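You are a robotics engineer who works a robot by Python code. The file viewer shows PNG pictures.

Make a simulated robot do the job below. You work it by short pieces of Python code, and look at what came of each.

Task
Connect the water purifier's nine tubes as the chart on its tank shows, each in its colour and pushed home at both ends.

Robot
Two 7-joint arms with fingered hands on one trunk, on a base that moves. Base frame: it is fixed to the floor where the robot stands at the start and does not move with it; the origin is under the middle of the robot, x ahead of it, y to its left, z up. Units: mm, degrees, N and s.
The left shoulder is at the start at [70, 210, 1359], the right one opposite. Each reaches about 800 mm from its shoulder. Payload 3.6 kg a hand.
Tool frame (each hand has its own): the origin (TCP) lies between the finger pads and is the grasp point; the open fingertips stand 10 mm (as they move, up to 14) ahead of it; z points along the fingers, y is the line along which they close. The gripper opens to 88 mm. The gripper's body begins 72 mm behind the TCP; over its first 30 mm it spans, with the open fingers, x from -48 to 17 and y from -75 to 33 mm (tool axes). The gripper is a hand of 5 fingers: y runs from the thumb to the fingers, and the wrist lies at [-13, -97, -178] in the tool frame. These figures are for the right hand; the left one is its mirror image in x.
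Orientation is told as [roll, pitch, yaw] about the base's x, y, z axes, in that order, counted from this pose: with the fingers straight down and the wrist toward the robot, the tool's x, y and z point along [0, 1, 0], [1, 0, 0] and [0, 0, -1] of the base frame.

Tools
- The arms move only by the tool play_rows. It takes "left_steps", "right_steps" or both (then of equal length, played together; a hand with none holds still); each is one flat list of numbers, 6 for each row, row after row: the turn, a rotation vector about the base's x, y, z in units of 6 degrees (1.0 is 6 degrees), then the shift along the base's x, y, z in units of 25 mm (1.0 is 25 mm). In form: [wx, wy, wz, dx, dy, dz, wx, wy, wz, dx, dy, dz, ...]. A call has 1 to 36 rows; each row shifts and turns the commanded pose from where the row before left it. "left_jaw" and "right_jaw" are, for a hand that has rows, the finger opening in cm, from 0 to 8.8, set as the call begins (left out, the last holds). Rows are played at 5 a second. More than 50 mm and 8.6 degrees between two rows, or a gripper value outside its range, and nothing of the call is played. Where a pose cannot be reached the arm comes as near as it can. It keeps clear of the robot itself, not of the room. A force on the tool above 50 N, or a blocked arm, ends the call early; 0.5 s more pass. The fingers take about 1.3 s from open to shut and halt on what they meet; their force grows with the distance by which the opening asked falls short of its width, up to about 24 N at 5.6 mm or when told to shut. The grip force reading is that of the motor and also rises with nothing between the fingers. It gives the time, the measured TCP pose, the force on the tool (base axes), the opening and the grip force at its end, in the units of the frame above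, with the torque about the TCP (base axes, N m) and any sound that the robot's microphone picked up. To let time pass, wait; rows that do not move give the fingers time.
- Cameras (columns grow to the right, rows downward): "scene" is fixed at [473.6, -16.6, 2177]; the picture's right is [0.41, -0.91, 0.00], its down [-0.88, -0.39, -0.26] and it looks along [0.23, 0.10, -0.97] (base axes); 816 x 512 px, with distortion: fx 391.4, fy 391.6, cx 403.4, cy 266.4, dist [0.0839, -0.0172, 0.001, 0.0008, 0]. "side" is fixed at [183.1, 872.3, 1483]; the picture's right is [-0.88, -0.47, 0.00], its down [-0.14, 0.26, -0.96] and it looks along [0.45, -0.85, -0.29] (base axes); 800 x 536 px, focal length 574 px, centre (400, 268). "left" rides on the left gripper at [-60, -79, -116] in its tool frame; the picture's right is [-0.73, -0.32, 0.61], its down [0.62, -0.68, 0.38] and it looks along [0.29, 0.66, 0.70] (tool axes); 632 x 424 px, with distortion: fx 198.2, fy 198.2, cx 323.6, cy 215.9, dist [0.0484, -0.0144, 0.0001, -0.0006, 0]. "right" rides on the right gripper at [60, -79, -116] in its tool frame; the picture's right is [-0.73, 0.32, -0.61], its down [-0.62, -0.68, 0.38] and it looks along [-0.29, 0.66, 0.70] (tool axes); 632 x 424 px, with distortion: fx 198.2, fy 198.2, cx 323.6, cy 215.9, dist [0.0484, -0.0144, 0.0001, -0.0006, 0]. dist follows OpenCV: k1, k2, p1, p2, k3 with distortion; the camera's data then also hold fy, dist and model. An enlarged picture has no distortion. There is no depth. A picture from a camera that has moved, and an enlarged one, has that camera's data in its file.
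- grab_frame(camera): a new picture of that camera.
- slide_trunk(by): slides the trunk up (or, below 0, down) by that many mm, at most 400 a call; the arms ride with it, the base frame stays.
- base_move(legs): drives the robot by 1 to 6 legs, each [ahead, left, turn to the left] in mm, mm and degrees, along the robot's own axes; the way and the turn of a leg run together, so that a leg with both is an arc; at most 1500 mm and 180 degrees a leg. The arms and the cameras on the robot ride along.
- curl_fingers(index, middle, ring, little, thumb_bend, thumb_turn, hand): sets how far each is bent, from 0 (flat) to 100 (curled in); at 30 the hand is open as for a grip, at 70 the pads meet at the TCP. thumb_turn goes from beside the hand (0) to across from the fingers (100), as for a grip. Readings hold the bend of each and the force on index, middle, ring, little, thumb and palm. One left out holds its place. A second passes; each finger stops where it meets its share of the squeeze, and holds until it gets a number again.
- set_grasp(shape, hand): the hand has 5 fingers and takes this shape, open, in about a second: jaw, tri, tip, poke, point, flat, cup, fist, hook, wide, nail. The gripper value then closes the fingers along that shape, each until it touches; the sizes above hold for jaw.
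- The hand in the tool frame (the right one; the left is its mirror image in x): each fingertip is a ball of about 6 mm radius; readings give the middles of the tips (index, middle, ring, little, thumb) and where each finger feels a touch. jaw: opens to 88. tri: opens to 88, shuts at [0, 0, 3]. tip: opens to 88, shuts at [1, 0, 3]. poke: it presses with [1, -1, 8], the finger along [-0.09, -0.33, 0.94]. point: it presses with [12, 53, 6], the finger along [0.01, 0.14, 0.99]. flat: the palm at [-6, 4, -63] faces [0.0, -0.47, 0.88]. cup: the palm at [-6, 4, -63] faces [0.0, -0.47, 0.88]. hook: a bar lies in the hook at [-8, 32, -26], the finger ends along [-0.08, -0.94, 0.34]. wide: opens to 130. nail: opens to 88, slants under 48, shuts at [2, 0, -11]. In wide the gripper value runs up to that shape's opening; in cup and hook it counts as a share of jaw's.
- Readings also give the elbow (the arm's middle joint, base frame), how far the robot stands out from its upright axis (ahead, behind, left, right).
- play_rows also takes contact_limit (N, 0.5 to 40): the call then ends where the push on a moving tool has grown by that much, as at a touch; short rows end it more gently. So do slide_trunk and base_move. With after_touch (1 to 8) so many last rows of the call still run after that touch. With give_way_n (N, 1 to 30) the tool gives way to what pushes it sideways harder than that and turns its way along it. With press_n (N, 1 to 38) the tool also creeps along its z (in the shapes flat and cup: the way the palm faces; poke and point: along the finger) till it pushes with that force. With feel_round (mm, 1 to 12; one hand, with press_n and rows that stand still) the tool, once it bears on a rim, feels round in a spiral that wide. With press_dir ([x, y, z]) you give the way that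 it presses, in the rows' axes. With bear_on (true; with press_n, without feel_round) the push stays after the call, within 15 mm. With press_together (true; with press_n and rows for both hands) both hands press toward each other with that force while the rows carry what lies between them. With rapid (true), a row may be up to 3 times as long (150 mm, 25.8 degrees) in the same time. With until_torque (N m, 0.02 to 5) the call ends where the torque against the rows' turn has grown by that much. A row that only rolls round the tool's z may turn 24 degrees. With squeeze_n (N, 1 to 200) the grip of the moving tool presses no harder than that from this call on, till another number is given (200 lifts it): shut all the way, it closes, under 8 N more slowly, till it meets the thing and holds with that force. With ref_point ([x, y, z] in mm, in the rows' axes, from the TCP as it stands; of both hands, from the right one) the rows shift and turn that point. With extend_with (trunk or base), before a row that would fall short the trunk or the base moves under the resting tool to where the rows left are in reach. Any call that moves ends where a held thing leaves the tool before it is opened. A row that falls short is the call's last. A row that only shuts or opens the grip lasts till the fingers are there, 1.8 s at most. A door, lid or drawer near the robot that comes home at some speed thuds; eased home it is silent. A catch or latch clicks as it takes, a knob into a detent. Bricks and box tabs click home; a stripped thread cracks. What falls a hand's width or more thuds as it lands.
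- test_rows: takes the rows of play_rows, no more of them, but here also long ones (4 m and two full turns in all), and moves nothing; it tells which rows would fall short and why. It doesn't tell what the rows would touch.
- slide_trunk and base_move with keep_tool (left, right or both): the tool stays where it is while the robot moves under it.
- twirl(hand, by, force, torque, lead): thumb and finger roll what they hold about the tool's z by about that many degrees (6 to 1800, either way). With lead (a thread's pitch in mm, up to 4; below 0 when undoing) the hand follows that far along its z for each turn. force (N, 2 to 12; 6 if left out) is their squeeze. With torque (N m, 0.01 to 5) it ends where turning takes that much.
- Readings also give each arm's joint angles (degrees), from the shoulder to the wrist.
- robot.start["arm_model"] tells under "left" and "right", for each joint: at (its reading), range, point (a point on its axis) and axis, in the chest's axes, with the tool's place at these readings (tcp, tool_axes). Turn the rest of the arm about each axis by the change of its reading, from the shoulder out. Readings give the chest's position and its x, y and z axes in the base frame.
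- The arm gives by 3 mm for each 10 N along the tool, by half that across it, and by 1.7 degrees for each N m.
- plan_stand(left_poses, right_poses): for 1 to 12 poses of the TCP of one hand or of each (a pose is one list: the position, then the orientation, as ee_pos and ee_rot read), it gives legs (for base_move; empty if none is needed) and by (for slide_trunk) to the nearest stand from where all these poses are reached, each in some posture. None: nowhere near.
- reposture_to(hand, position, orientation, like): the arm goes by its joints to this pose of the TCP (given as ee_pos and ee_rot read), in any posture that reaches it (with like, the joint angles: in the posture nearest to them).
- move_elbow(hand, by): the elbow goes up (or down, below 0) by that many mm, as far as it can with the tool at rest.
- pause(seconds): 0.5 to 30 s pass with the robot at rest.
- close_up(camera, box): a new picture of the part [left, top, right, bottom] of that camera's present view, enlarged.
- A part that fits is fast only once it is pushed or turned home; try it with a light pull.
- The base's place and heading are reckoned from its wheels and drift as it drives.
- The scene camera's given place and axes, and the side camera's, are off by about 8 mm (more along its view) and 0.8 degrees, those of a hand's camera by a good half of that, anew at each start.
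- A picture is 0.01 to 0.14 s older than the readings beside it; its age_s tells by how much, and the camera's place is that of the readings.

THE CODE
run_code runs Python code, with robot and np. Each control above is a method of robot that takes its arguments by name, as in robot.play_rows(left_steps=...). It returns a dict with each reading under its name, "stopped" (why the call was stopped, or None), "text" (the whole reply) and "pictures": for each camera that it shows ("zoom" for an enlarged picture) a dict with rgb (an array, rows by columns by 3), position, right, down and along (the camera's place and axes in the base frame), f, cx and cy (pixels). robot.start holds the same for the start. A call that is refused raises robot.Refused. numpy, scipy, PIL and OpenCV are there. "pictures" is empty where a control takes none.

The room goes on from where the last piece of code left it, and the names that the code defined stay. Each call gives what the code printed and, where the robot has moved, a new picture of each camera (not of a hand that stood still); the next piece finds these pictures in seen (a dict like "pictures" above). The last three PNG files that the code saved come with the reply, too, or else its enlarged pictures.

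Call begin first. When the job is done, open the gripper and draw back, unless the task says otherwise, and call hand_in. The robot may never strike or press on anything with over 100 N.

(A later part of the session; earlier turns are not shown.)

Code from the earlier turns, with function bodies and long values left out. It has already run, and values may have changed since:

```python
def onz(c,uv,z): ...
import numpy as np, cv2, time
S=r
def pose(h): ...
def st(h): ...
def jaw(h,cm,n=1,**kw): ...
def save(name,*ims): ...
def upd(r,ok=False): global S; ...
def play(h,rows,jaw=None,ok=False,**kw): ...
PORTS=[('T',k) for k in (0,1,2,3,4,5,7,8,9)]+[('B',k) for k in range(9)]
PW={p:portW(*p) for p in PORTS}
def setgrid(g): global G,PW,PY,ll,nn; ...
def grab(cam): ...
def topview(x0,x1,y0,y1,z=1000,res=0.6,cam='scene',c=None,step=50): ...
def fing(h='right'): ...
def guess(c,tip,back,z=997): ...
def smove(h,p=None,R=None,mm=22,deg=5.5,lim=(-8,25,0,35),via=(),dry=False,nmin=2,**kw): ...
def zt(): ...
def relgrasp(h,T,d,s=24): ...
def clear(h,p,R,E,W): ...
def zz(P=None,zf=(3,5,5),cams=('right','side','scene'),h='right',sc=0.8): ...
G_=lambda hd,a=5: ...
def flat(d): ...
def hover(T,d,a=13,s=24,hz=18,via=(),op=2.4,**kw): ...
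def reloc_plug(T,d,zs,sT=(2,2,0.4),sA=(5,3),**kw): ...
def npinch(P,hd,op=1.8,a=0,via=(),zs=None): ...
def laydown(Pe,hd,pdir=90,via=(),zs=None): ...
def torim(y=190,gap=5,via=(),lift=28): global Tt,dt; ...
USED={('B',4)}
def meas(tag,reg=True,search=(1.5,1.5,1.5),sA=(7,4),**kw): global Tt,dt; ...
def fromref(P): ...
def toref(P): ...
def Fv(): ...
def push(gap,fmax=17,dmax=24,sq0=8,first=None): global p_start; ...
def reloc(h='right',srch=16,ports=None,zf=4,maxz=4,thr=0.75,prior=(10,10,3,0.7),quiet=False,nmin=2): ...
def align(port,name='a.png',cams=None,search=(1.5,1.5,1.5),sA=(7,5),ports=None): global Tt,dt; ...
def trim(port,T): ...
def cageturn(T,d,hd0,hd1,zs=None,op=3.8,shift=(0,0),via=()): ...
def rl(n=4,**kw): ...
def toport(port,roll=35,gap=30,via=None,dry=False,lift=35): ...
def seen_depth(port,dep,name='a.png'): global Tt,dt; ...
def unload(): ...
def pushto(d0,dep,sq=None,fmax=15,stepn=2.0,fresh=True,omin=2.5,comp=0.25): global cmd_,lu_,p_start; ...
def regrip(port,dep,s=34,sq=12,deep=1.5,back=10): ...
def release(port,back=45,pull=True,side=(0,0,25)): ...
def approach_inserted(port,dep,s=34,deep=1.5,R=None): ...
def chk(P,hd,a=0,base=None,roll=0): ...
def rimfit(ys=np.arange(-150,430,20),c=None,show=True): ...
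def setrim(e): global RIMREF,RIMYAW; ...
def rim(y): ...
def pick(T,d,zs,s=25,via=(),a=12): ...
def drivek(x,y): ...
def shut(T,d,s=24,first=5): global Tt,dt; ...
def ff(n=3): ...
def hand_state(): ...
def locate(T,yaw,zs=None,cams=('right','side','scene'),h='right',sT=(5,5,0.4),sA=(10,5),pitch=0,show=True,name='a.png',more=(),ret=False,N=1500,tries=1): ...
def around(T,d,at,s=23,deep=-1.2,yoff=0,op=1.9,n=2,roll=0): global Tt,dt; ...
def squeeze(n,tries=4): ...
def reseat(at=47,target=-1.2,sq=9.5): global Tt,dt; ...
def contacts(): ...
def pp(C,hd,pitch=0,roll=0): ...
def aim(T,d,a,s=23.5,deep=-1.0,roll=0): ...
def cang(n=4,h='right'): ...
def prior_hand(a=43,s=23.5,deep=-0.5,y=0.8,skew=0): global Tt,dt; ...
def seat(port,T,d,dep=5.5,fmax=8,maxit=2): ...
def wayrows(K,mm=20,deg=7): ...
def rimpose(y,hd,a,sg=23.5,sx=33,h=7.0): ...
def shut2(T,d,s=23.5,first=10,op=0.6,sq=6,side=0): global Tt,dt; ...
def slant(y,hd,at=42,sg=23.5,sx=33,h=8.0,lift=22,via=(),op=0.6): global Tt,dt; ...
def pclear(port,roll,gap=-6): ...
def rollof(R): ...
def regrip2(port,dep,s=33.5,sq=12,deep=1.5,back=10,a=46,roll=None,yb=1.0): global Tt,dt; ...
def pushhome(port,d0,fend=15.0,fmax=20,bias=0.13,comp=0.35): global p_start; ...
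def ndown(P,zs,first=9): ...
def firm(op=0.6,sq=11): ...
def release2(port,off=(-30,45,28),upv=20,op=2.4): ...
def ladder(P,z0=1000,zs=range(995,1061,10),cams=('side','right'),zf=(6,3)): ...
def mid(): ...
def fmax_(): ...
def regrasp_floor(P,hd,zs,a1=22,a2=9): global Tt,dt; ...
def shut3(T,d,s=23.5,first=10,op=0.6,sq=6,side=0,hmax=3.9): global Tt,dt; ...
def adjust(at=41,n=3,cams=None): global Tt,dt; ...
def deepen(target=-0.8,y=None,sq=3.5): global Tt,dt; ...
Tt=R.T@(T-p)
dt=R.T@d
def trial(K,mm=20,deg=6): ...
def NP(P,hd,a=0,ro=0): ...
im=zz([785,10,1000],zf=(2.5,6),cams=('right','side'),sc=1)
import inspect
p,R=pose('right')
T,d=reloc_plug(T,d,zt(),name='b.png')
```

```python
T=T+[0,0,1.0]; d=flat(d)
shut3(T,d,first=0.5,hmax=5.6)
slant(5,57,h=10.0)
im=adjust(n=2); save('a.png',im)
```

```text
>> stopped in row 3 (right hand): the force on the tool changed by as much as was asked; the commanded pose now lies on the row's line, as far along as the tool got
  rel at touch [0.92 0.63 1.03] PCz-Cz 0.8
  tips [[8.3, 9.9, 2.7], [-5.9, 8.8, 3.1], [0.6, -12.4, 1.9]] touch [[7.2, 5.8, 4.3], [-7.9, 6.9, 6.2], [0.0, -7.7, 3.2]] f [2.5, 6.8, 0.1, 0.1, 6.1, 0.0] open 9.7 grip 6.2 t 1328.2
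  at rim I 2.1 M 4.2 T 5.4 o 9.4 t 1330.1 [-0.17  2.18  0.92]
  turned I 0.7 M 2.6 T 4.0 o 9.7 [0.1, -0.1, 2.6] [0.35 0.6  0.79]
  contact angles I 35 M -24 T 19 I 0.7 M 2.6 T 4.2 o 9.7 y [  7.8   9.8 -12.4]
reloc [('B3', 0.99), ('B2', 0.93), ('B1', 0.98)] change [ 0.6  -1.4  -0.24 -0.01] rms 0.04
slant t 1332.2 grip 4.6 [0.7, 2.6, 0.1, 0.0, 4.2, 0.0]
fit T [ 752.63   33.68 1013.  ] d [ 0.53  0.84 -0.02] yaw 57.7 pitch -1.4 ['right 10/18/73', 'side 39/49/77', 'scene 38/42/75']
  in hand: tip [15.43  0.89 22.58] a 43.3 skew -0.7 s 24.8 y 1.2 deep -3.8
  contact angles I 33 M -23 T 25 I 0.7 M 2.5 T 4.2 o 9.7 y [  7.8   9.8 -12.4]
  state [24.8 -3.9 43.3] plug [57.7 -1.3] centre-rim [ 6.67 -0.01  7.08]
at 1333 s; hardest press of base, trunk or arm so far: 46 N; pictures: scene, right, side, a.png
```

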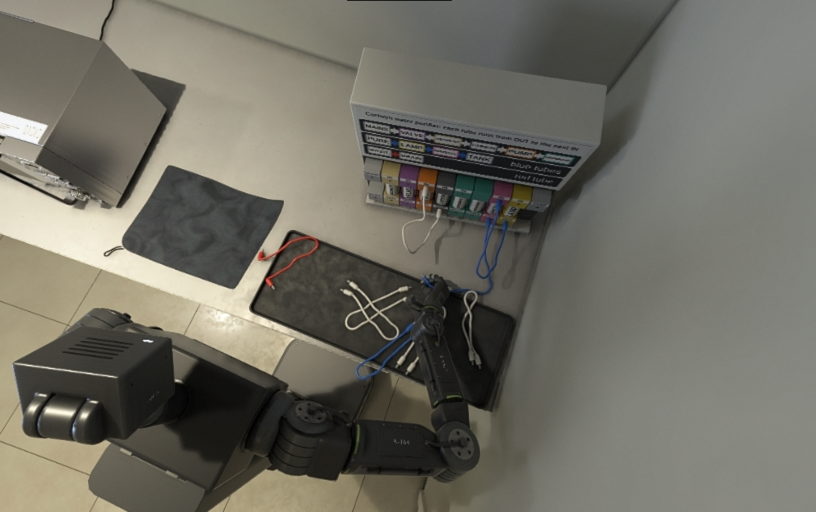

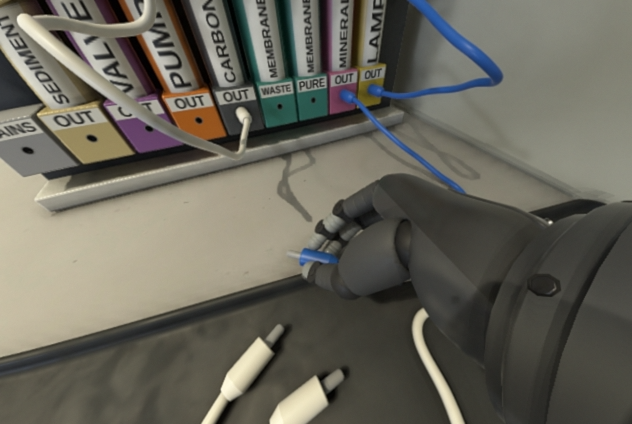

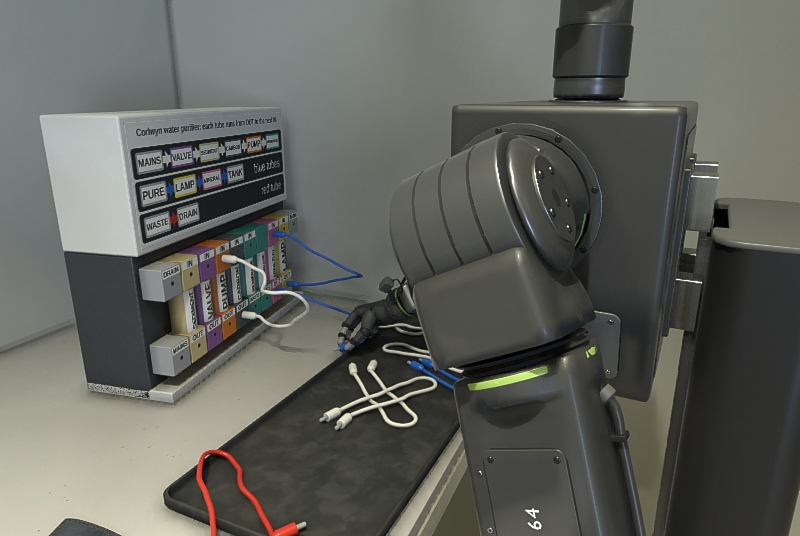

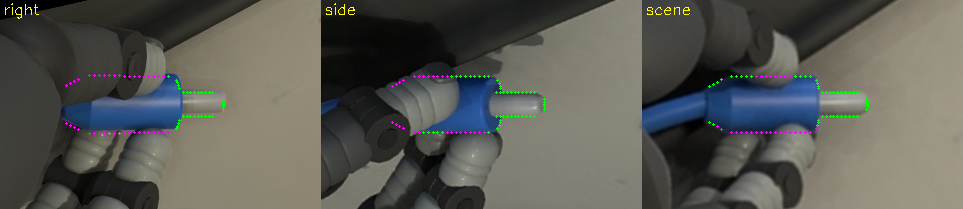

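```python
p,R=pose('right'); dw=flat(R@dt)
play('right',[[0,0,0,0,0,2/25],[0,0,0,*(-dw*4/25)],[0,0,0,*(-dw*4/25)],[0,0,0,0,0,-1.5/25],[0,0,0,0,0,-2/25]]+[[0]*6]*2); print(Fv()); cang(3)
im=meas('deeper',search=(1.3,1.3,1.2),sA=(7,5)); print(np.round(hand_state(),1)); p,R=pose('right'); C=p+R@(Tt-dt*24); print(C-rim(C[1])); save('a.png',im); cang(2); contacts()
```

```text
[0.5  0.83 4.6 ]
  contact angles I 35 M -20 T 7 I 2.1 M 2.9 T 5.1 o 9.8 y [  8.8  11.2 -11.7]
reloc [('B3', 0.99), ('B6', 0.97)] change [-2.15  0.45 -0.15  0.03] rms 0.07
deeper t 1334.9 grip 4.0 [2.1, 2.9, 0.1, 0.0, 5.1, 0.0]
fit T [ 746.06   28.08 1013.  ] d [ 0.46  0.89 -0.01] yaw 62.8 pitch -0.4 ['right 10/25/75', 'side 39/48/77', 'scene 38/46/75']
  in hand: tip [14.61 -1.37 19.67] a 42.5 skew -5.8 s 22.2 y 0.9 deep -2.6
[22.2 -2.4 42.5]
[ 3.74 -0.    6.82]
  contact angles I 29 M -16 T 7 I 2.1 M 2.9 T 5.0 o 9.8 y [  8.8  11.2 -11.7]
  tips: I s17.8 y8.4 up6.7 r10.8 ang39 | M s27.8 y9.8 up-4.1 r10.6 ang-23 | R s75.2 y-10.8 up29.4 r31.3 ang70 | L s85.5 y-12.3 up26.3 r29.0 ang65 | T s20.8 y-12.5 up3.1 r12.9 ang14
  touch: s17.0 y4.2 up5.1 ang51 | s27.5 y5.8 up-3.0 ang-27 | s21.3 y-7.5 up2.3 ang17
at 1335 s; hardest press of base, trunk or arm so far: 46 N; pictures: scene, right, side, a.png
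```

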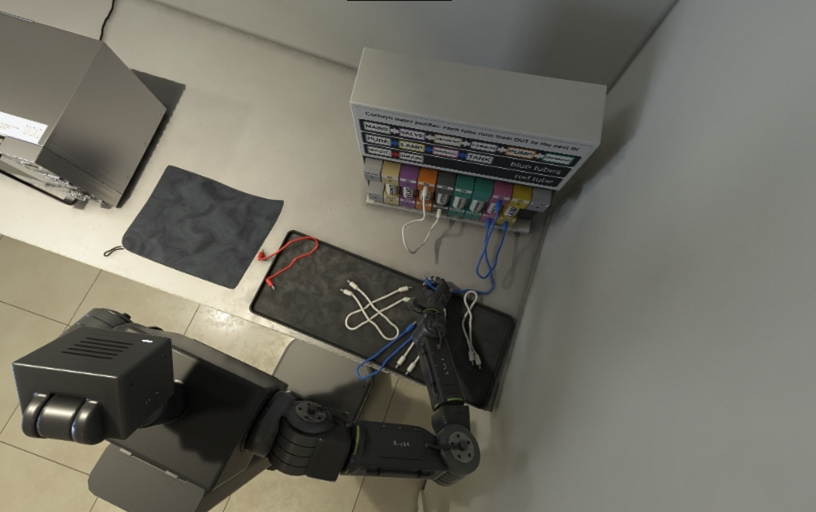

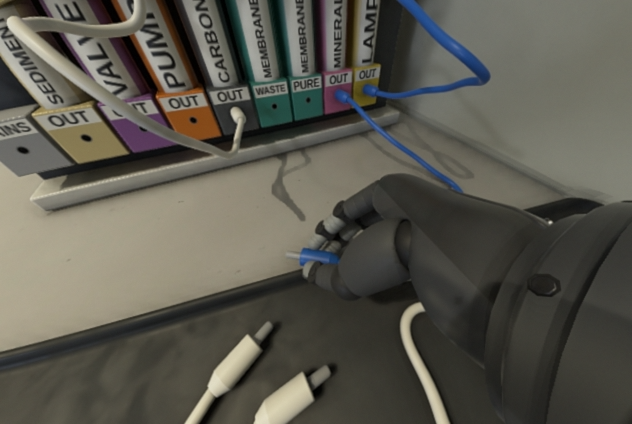

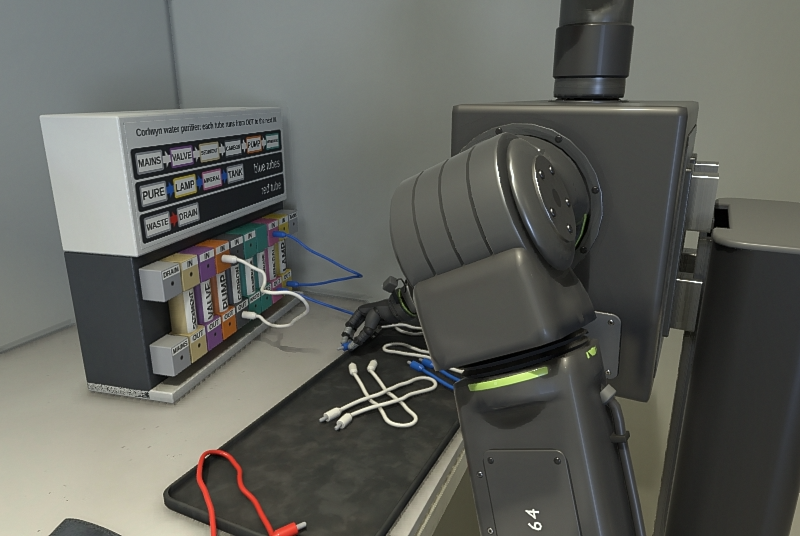

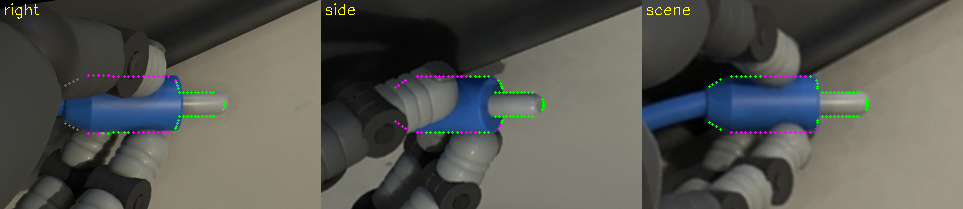

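```python
im=firm(0.6,11); save('a.png',im)
K=[pose('right'),pp((800,-20,1060),45,10),pp((850,-60,1150),30,25),pp((880,-120,1200),18,22),pp((915,-185,1200),12,12)]
print(trial(K)); print(PW[('T',9)],PW[('T',8)],PW[('T',7)],PW[('B',7)])
```

```text
contact angles I 31 M -24 T -3 I 4.1 M 6.0 T 9.5 o 8.5 y [  9.    9.7 -11.7]
  contact angles I 47 M -16 T 6 I 2.9 M 6.1 T 8.8 o 8.6 y [  7.2   9.7 -11.7]
reloc [('B5', 0.95), ('B6', 0.96)] change [ 1.2  -0.53  1.07  0.  ] rms 0.01
firm t 1337.6 grip 10.8 [2.9, 6.1, 0.1, 0.0, 8.8, 0.0]
fit T [ 746.81   27.08 1021.15] d [ 0.47  0.88 -0.04] yaw 61.8 pitch -2.1 ['right 18/18/73', 'side 40/47/77', 'scene 44/44/75']
  in hand: tip [15.34 -0.87 21.89] a 44.0 skew -4.9 s 24.3 y 1.2 deep -3.1
[24.3 -3.4 44. ]
  tips: I s20.6 y6.3 up9.2 r11.1 ang55 | M s28.9 y8.1 up-2.1 r8.4 ang-14 | R s79.0 y-9.5 up29.8 r31.3 ang72 | L s89.1 y-12.5 up26.0 r28.8 ang64 | T s23.1 y-12.9 up3.7 r13.4 ang16
  touch: s20.4 y3.2 up6.1 ang62 | s28.5 y4.7 up-1.4 ang-17 | s22.9 y-8.4 up3.3 ang21
(19, 'every row is in reach')
[1001.03 -184.36 1189.72] [ 990.23 -135.54 1189.72] [ 979.42  -86.72 1189.72] [ 979.42  -86.72 1059.72]
at 1338 s; hardest press of base, trunk or arm so far: 46 N; pictures: scene, right, side, a.png
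```

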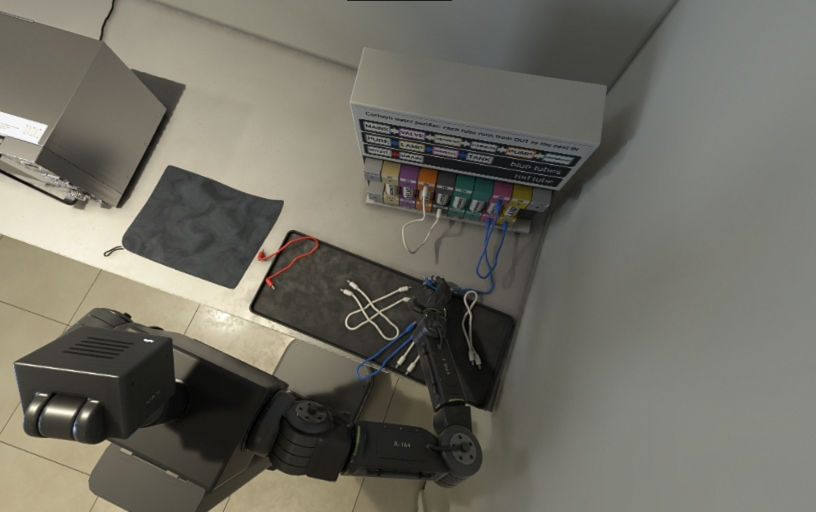

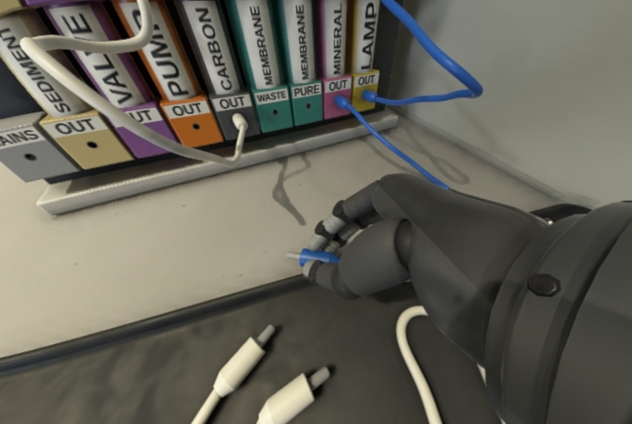

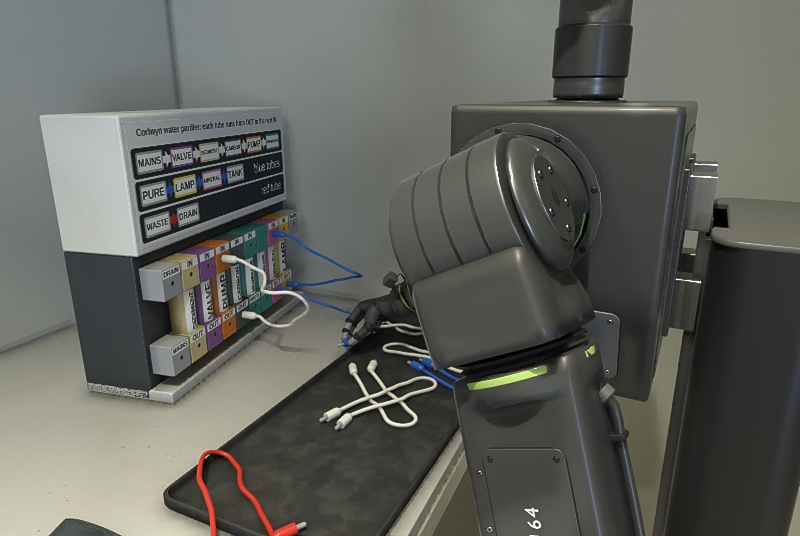

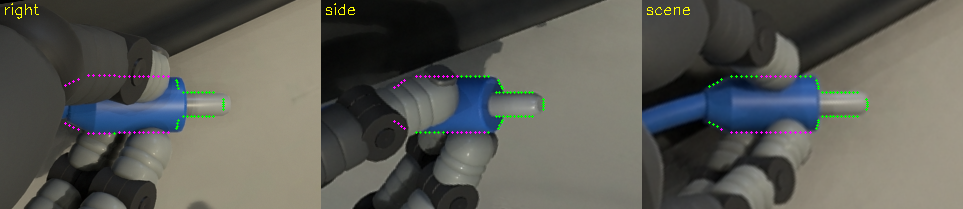

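```python
p,R=pose('right')
k1=pp((780,-15,1065),48,10); k2=pp((830,-55,1150),30,22)
smove('right',*k1,via=[(p+[0,0,15],R)],mm=18); cang(2); print(Fv())
smove('right',*k2,mm=20); cang(2); print(Fv()); st('right')
im=meas('air',search=(1.3,1.3,1.2),sA=(9,7)); save('a.png',im)
```

```text
contact angles I 57 M -29 T 18 I 2.4 M 6.2 T 8.5 o 8.5 y [  5.8   9.7 -10.7]
[-0.4   0.26 -0.34]
  >> heard: thud
  >> stopped in row 8 (right hand): the held thing left the tool; the commanded pose is now the measured one
Traceback (most recent call last):
  File "code274", line 4, in <module>
    smove('right',*k2,mm=20); cang(2); print(Fv()); st('right')
    ~~~~~^^^^^^^^^^^^^^^^^^^
  File "code66", line 18, in smove
    r=play(h,rows,**kw); guard(h); p1,R1=pose(h); e=np.linalg.norm(p1-p); ea=ang(R1,R)
  File "code9", line 17, in play
    r=upd(robot.play_rows(**a,**kw),ok)
  File "code9", line 11, in upd
    if (r.get('stopped') and not ok) or bad: raise Halt(str(r.get('stopped')))
                                             ^^^^^^^^^^^^^^^^^^^^^^^^^^^^^^^^^
Halt: stopped in row 8 (right hand): the held thing left the tool; the commanded pose is now the measured one
at 1343 s; hardest press of base, trunk or arm so far: 46 N; pictures: scene, right, side
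```

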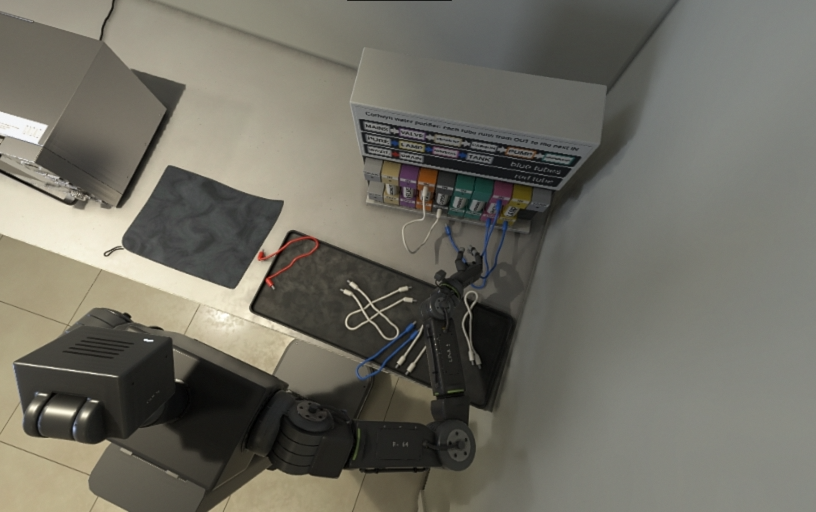

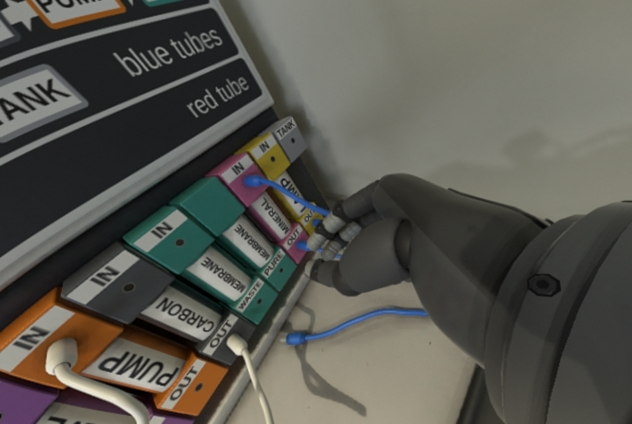

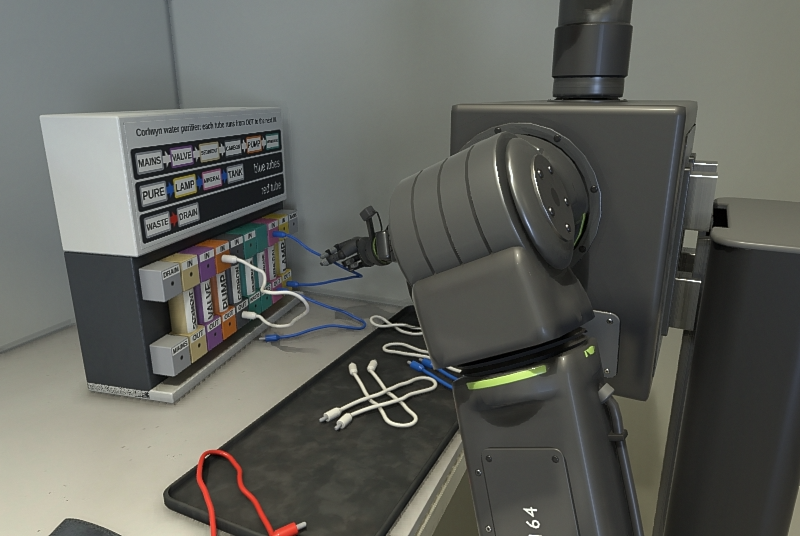

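```python
jaw('right',2.0,2); rl()
g=grab('right'); t,yw=guess(g,(279,341),(310,337),zt()+7); print(t,yw)
T,d=locate(t,yw,zt(),sT=(6,6,0.4),sA=(12,2),N=8000,name='b.png')
save('a.png',topview(700,1000,-260,160,z=996,res=0.6),*zz(T-d*24,zf=(3,5),cams=('right','side')))
```

```text
reloc [('T5', 0.93), ('T4', 0.76), ('T8', 0.98), ('B5', 0.96)] change [-1.72 -0.82 -0.08 -0.05] rms 0.05
[937.99  32.04 996.24] 41.504170744361595
fit T [936.29  28.86 996.39] d [0.77 0.64 0.  ] yaw 39.9 pitch 0.2 ['right 66/69/69', 'side 63/69/77', 'scene 65/70/73']
at 1344 s; hardest press of base, trunk or arm so far: 46 N; pictures: scene, right, side, b.png, a.png
```

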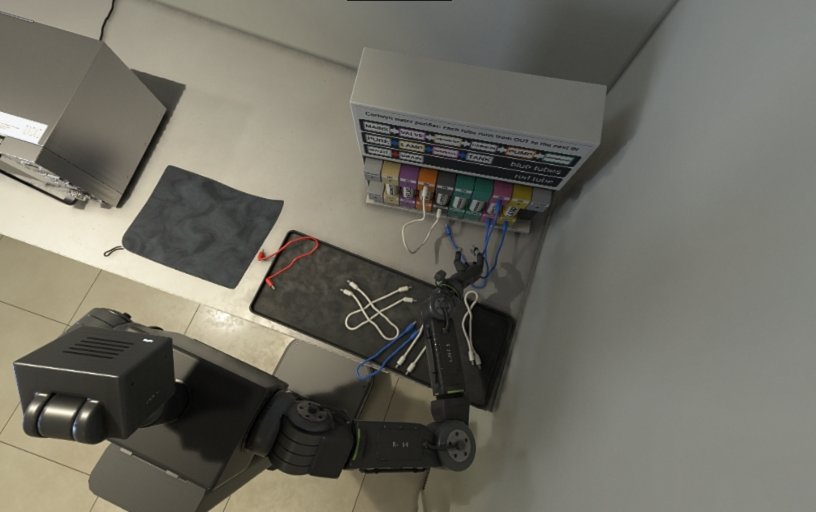

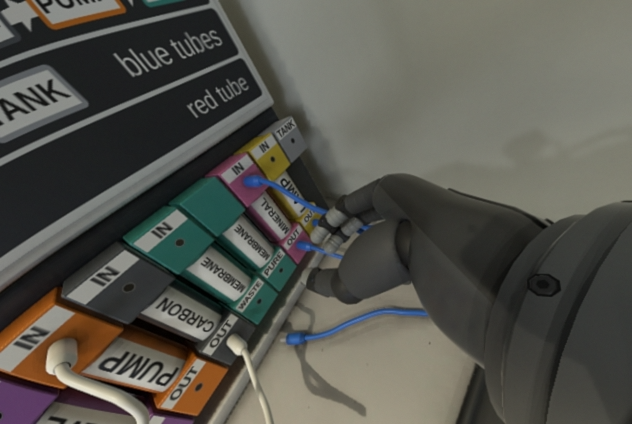

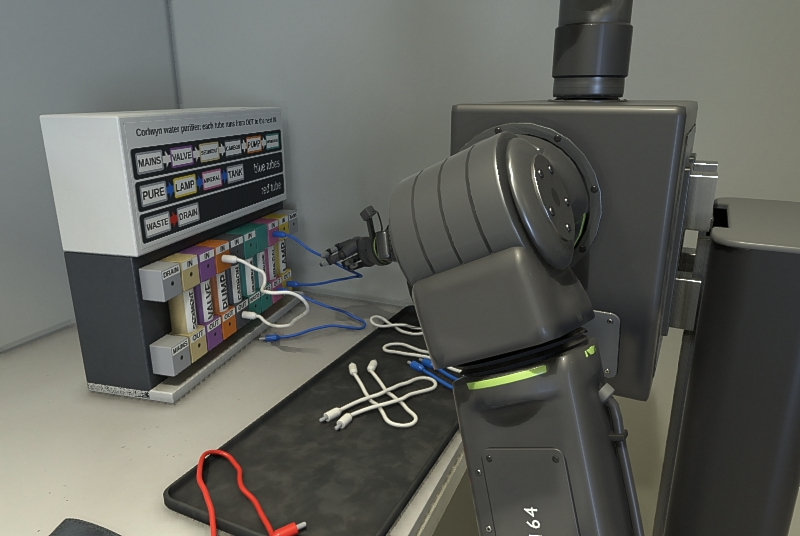

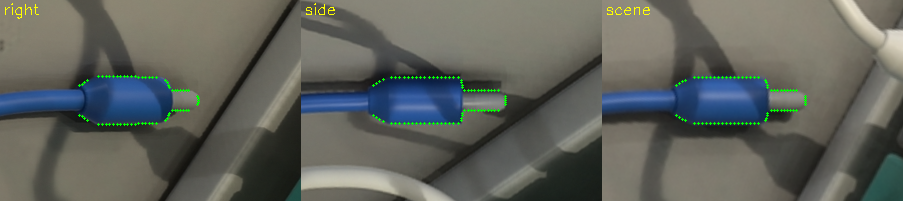

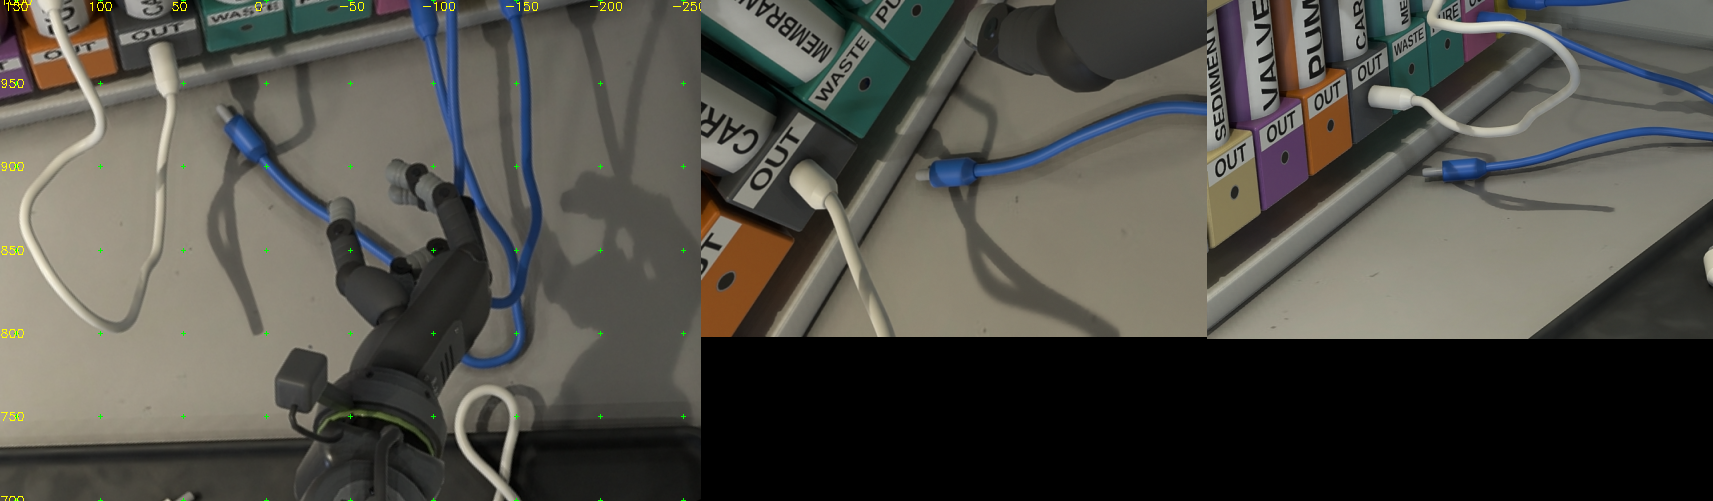

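```python
p,R=pose('right')
smove('right',np.array([815,-25,1140.]),G_(48,5),via=[(p+[-15,12,10],R)])
upd(robot.set_grasp(shape='nail',hand='right')); jaw('right',1.8,2)
save('a.png',topview(700,1000,-260,160,z=992,res=0.6),*zz([866,-44,992],zf=(2,4),cams=('right','side')))
```

```text
at 1351 s; hardest press of base, trunk or arm so far: 46 N; pictures: scene, right, side, a.png
```

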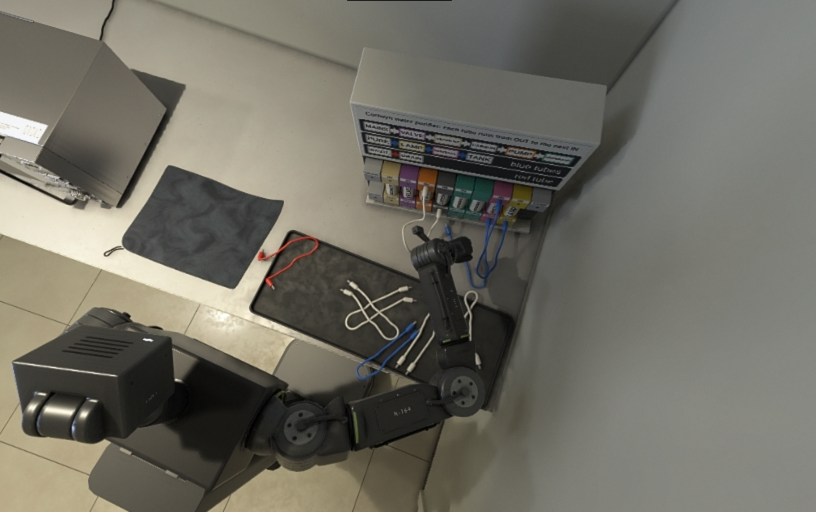

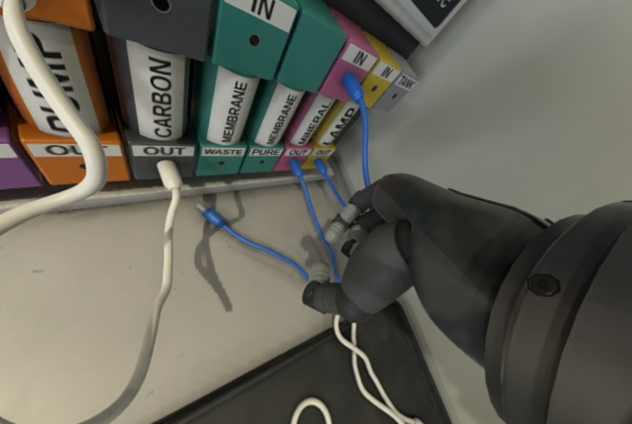

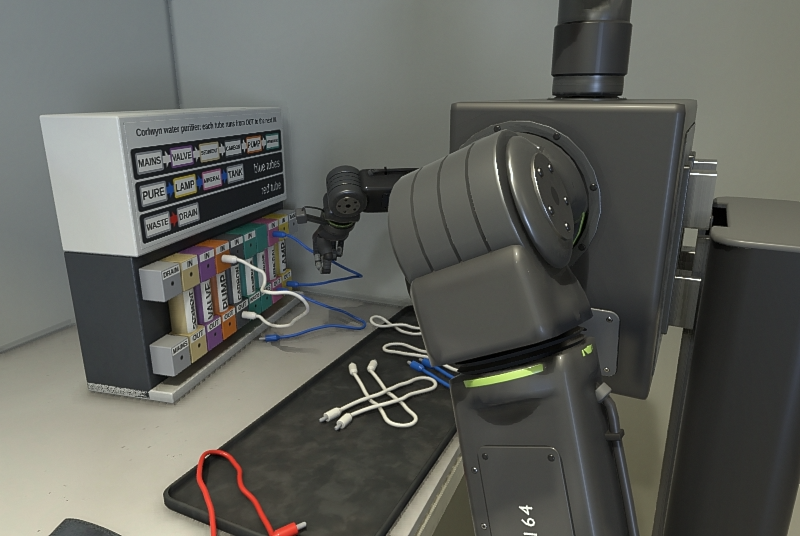

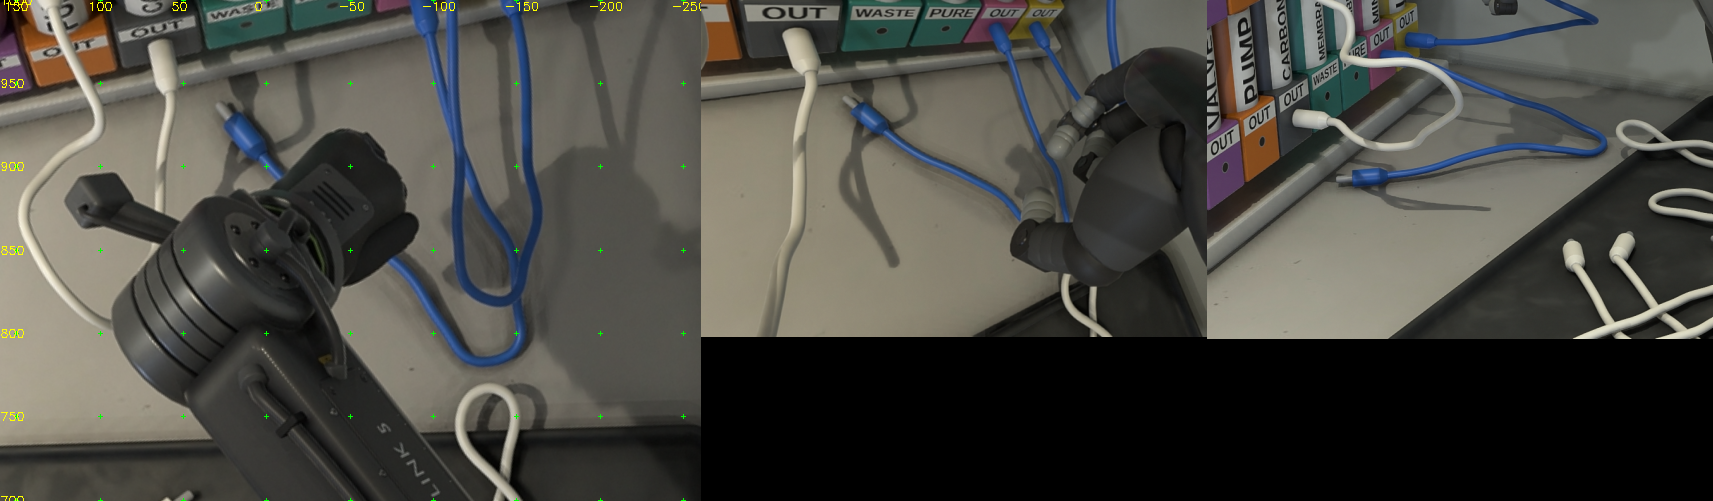

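```python
rl(); g=grab('right')
im=g['rgb'].astype(int); pts=[]
for u in range(228,300,8):
    col=im[215:290,u]; m=(col[:,2]-col[:,0]>45); v=215+np.where(m)[0].mean(); pts.append(onz(g,(u,v),zt()+3.5))
pts=np.array(pts); print(np.round(pts,1))
root=T-d*41; i=np.argmin(abs(np.linalg.norm(pts-root,axis=1)-58)); P=pts[i]; hd=np.degrees(np.arctan2(*(pts[i-1]-pts[i+1])[[1,0]])); print(P,hd)
npinch(P,hd-3,op=1.8)
smove('right',pose('right')[0]+[-4,-4,16],mm=8); fing(); save('a.png',*zz(zf=(2.5,5,4)))
```

```text
reloc [('T5', 0.92), ('B5', 0.96), ('B6', 0.96)] change [ 0.7   0.94 -0.46 -0.02] rms 0.05
[[902.1  -1.3 992.3]
 [891.9  -9.9 992.3]
 [884.4 -19.  992.3]
 [878.2 -28.7 992.3]
 [871.7 -38.6 992.3]
 [865.1 -48.9 992.3]
 [857.6 -59.4 992.3]
 [849.8 -70.1 992.3]
 [841.8 -81.3 992.3]]
[871.73 -38.63 992.28] 57.19133789971569
  >> stopped in row 9 (right hand): the force on the tool changed by as much as was asked; the commanded pose now lies on the row's line, as far along as the tool got
  tips [[4.2, 5.4, -10.2], [-8.1, -1.8, -48.2], [1.8, -8.5, -11.9]] touch [[7.4, 6.8, -4.5]] f [2.6, 0.0, 0.0, 0.1, 0.0, 0.0] open 1.9 grip 4.9 t 1359.6
  tips [[4.2, 5.4, -10.2], [-8.1, -1.8, -48.2], [1.8, -8.5, -11.9]] touch [] f [0.1, 0.0, 0.0, 0.0, 0.0, 0.1] open 1.7 grip 4.9 t 1360.9
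at 1361 s; hardest press of base, trunk or arm so far: 46 N; pictures: scene, right, side, a.png
```

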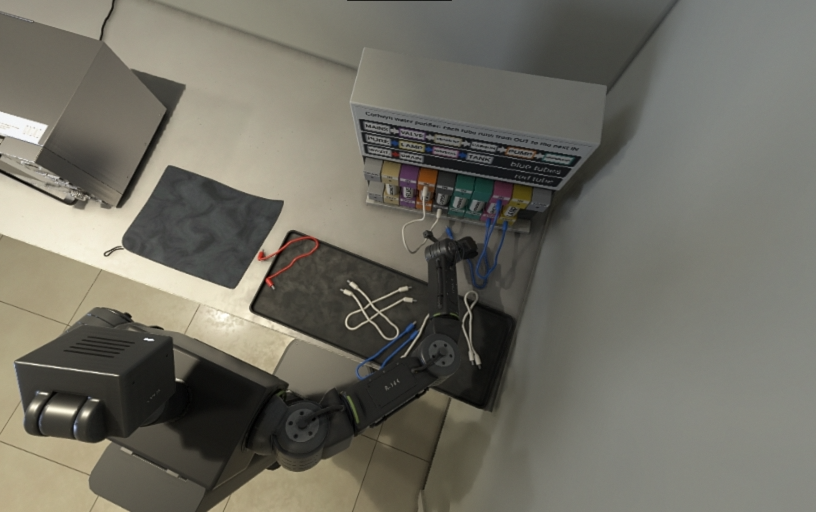

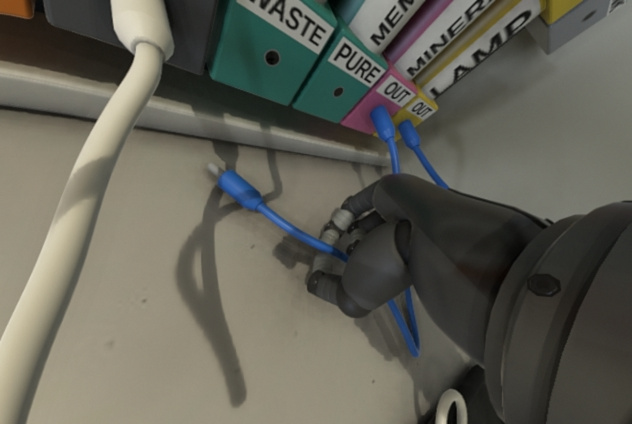

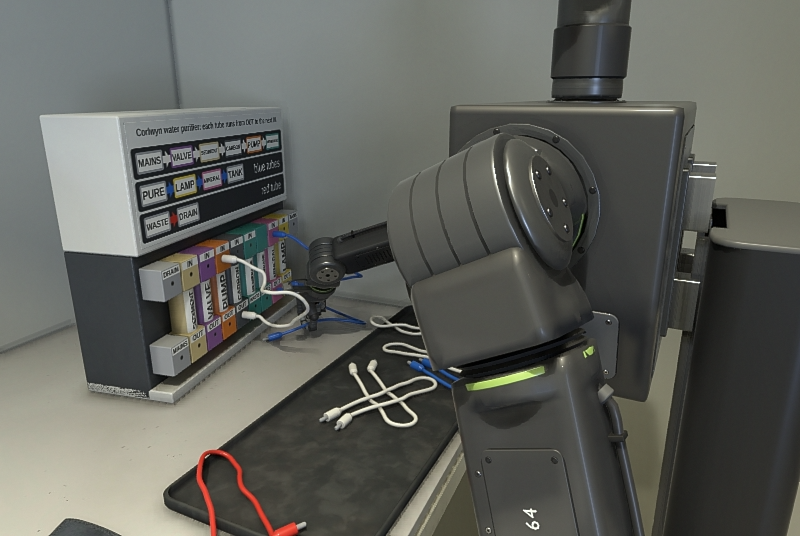

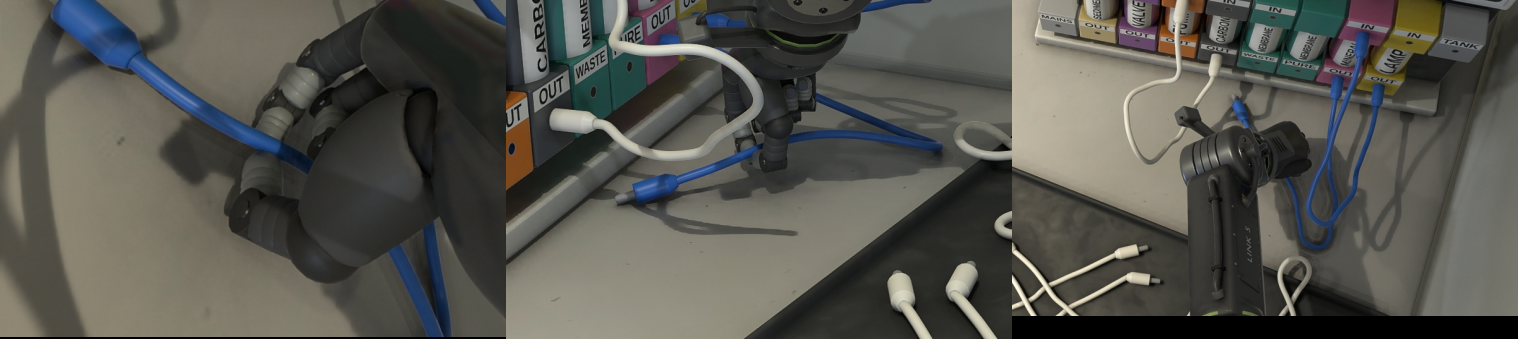

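```python
p,R=pose('right')
im=laydown((790,-48),80,90,via=[(p+[-25,0,22],G_(60,0))])
save('a.png',*im); save('b.png',topview(700,1000,-260,160,z=996,res=0.6),*zz([790,20,996],zf=(2,4),cams=('right','side')))
```

```text
off target by 3.2 mm 0.3 deg [ 0.8  -0.7   3.02]
at 1370 s; hardest press of base, trunk or arm so far: 46 N; pictures: scene, right, side, a.png, b.png
```

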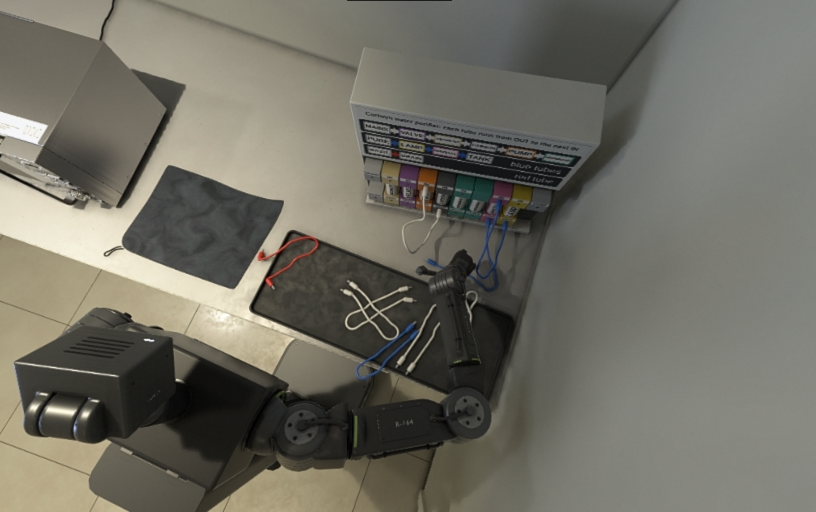

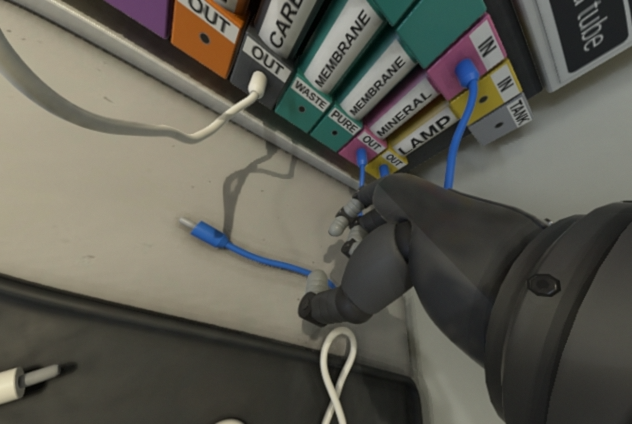

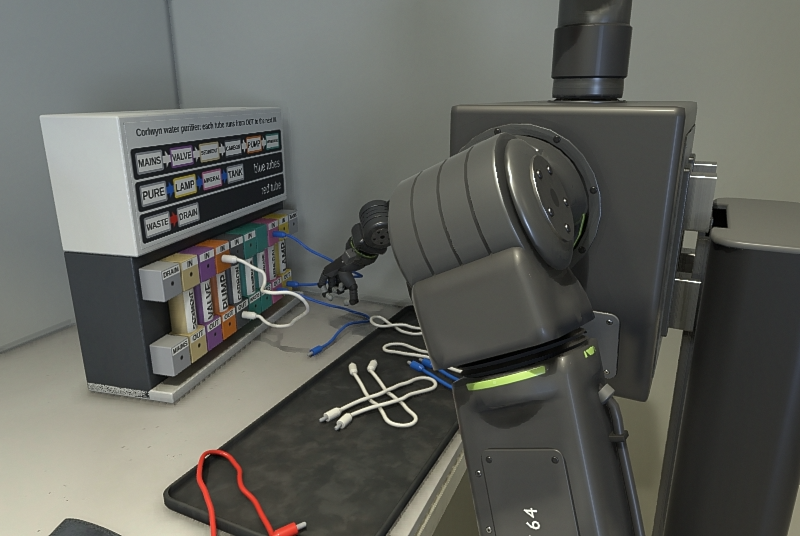

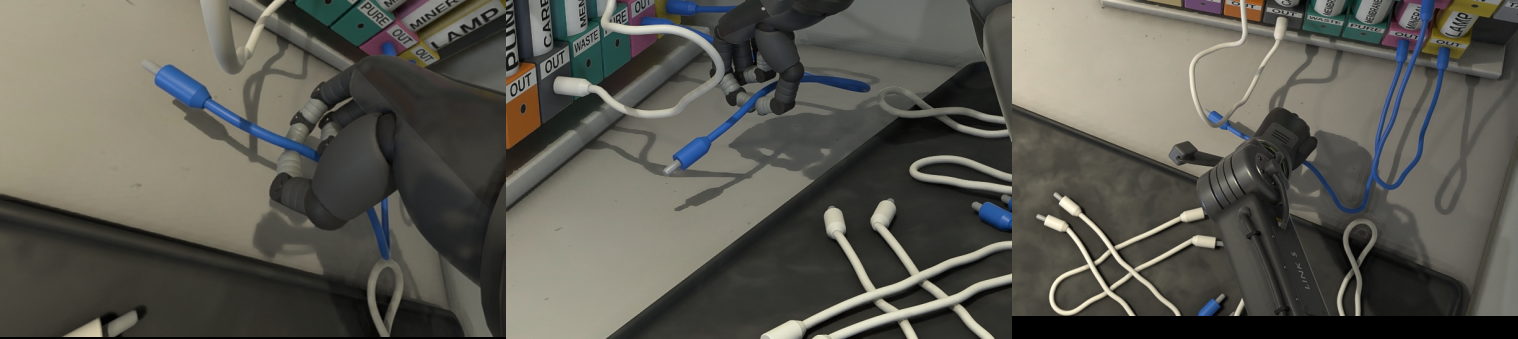

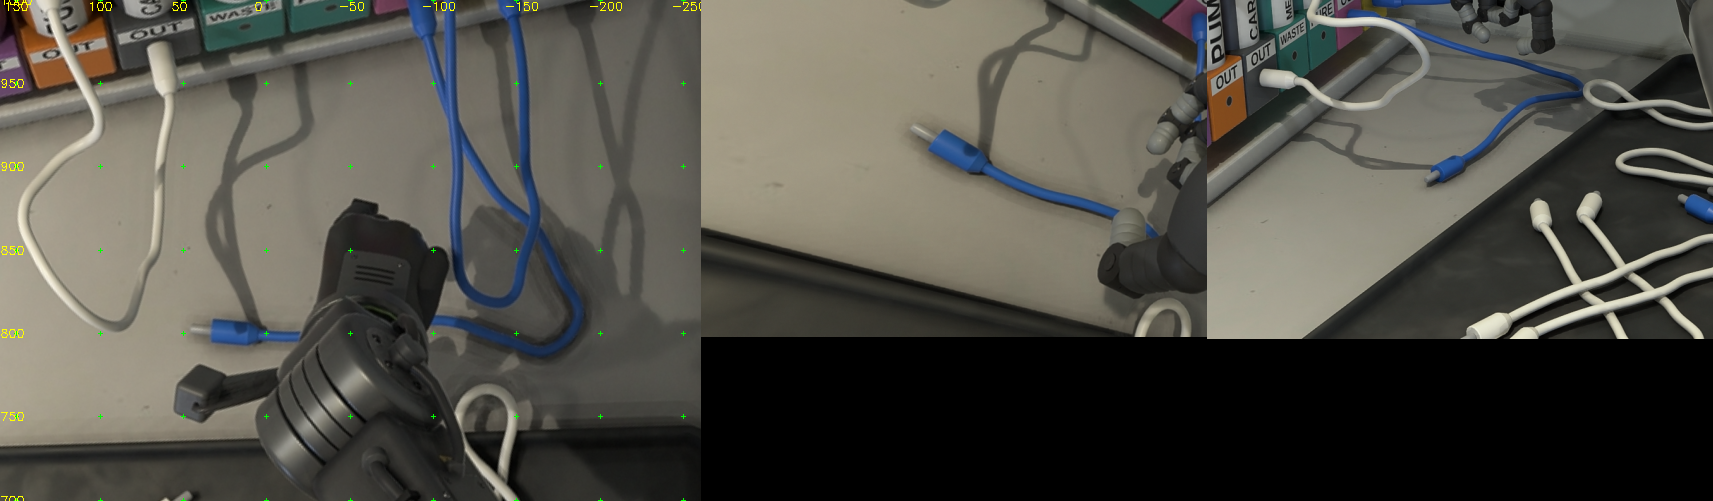

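```python
rl(); g=grab('right'); t,yw=guess(g,(180,220),(228,244),zt()+7)
T,d=locate(t,yw,zt(),sT=(4,4,0.4),sA=(8,2),N=6000,name='b.png')
upd(robot.set_grasp(shape='tri',hand='right')); jaw('right',2.0,2)
hover(T,d,a=11,s=23.5,hz=17,op=2.0); rl(); T,d=reloc_plug(T,d,zt(),name='b.png'); print(relgrasp('right',T,d,23.5))
```

```text
reloc [('B3', 0.98), ('B5', 0.96), ('B6', 0.96), ('T8', 0.98)] change [ 0.92  0.1  -1.22 -0.01] rms 0.03
fit T [803.99  45.85 994.88] d [0.09 1.   0.01] yaw 84.8 pitch 0.7 ['right 59/75/77', 'side 61/67/69', 'scene 57/62/77']
reloc [('B3', 0.97), ('B5', 0.94), ('B6', 0.95)] change [ 0.49  0.8   1.7  -0.04] rms 0.05
fit T [804.18  47.02 996.72] d [0.09 1.   0.01] yaw 84.8 pitch 0.7 ['right 49/51/77', 'side 63/67/69', 'scene 4/10/77']
[-3.65  0.1  15.33]
at 1376 s; hardest press of base, trunk or arm so far: 46 N; pictures: scene, right, side, b.png
```

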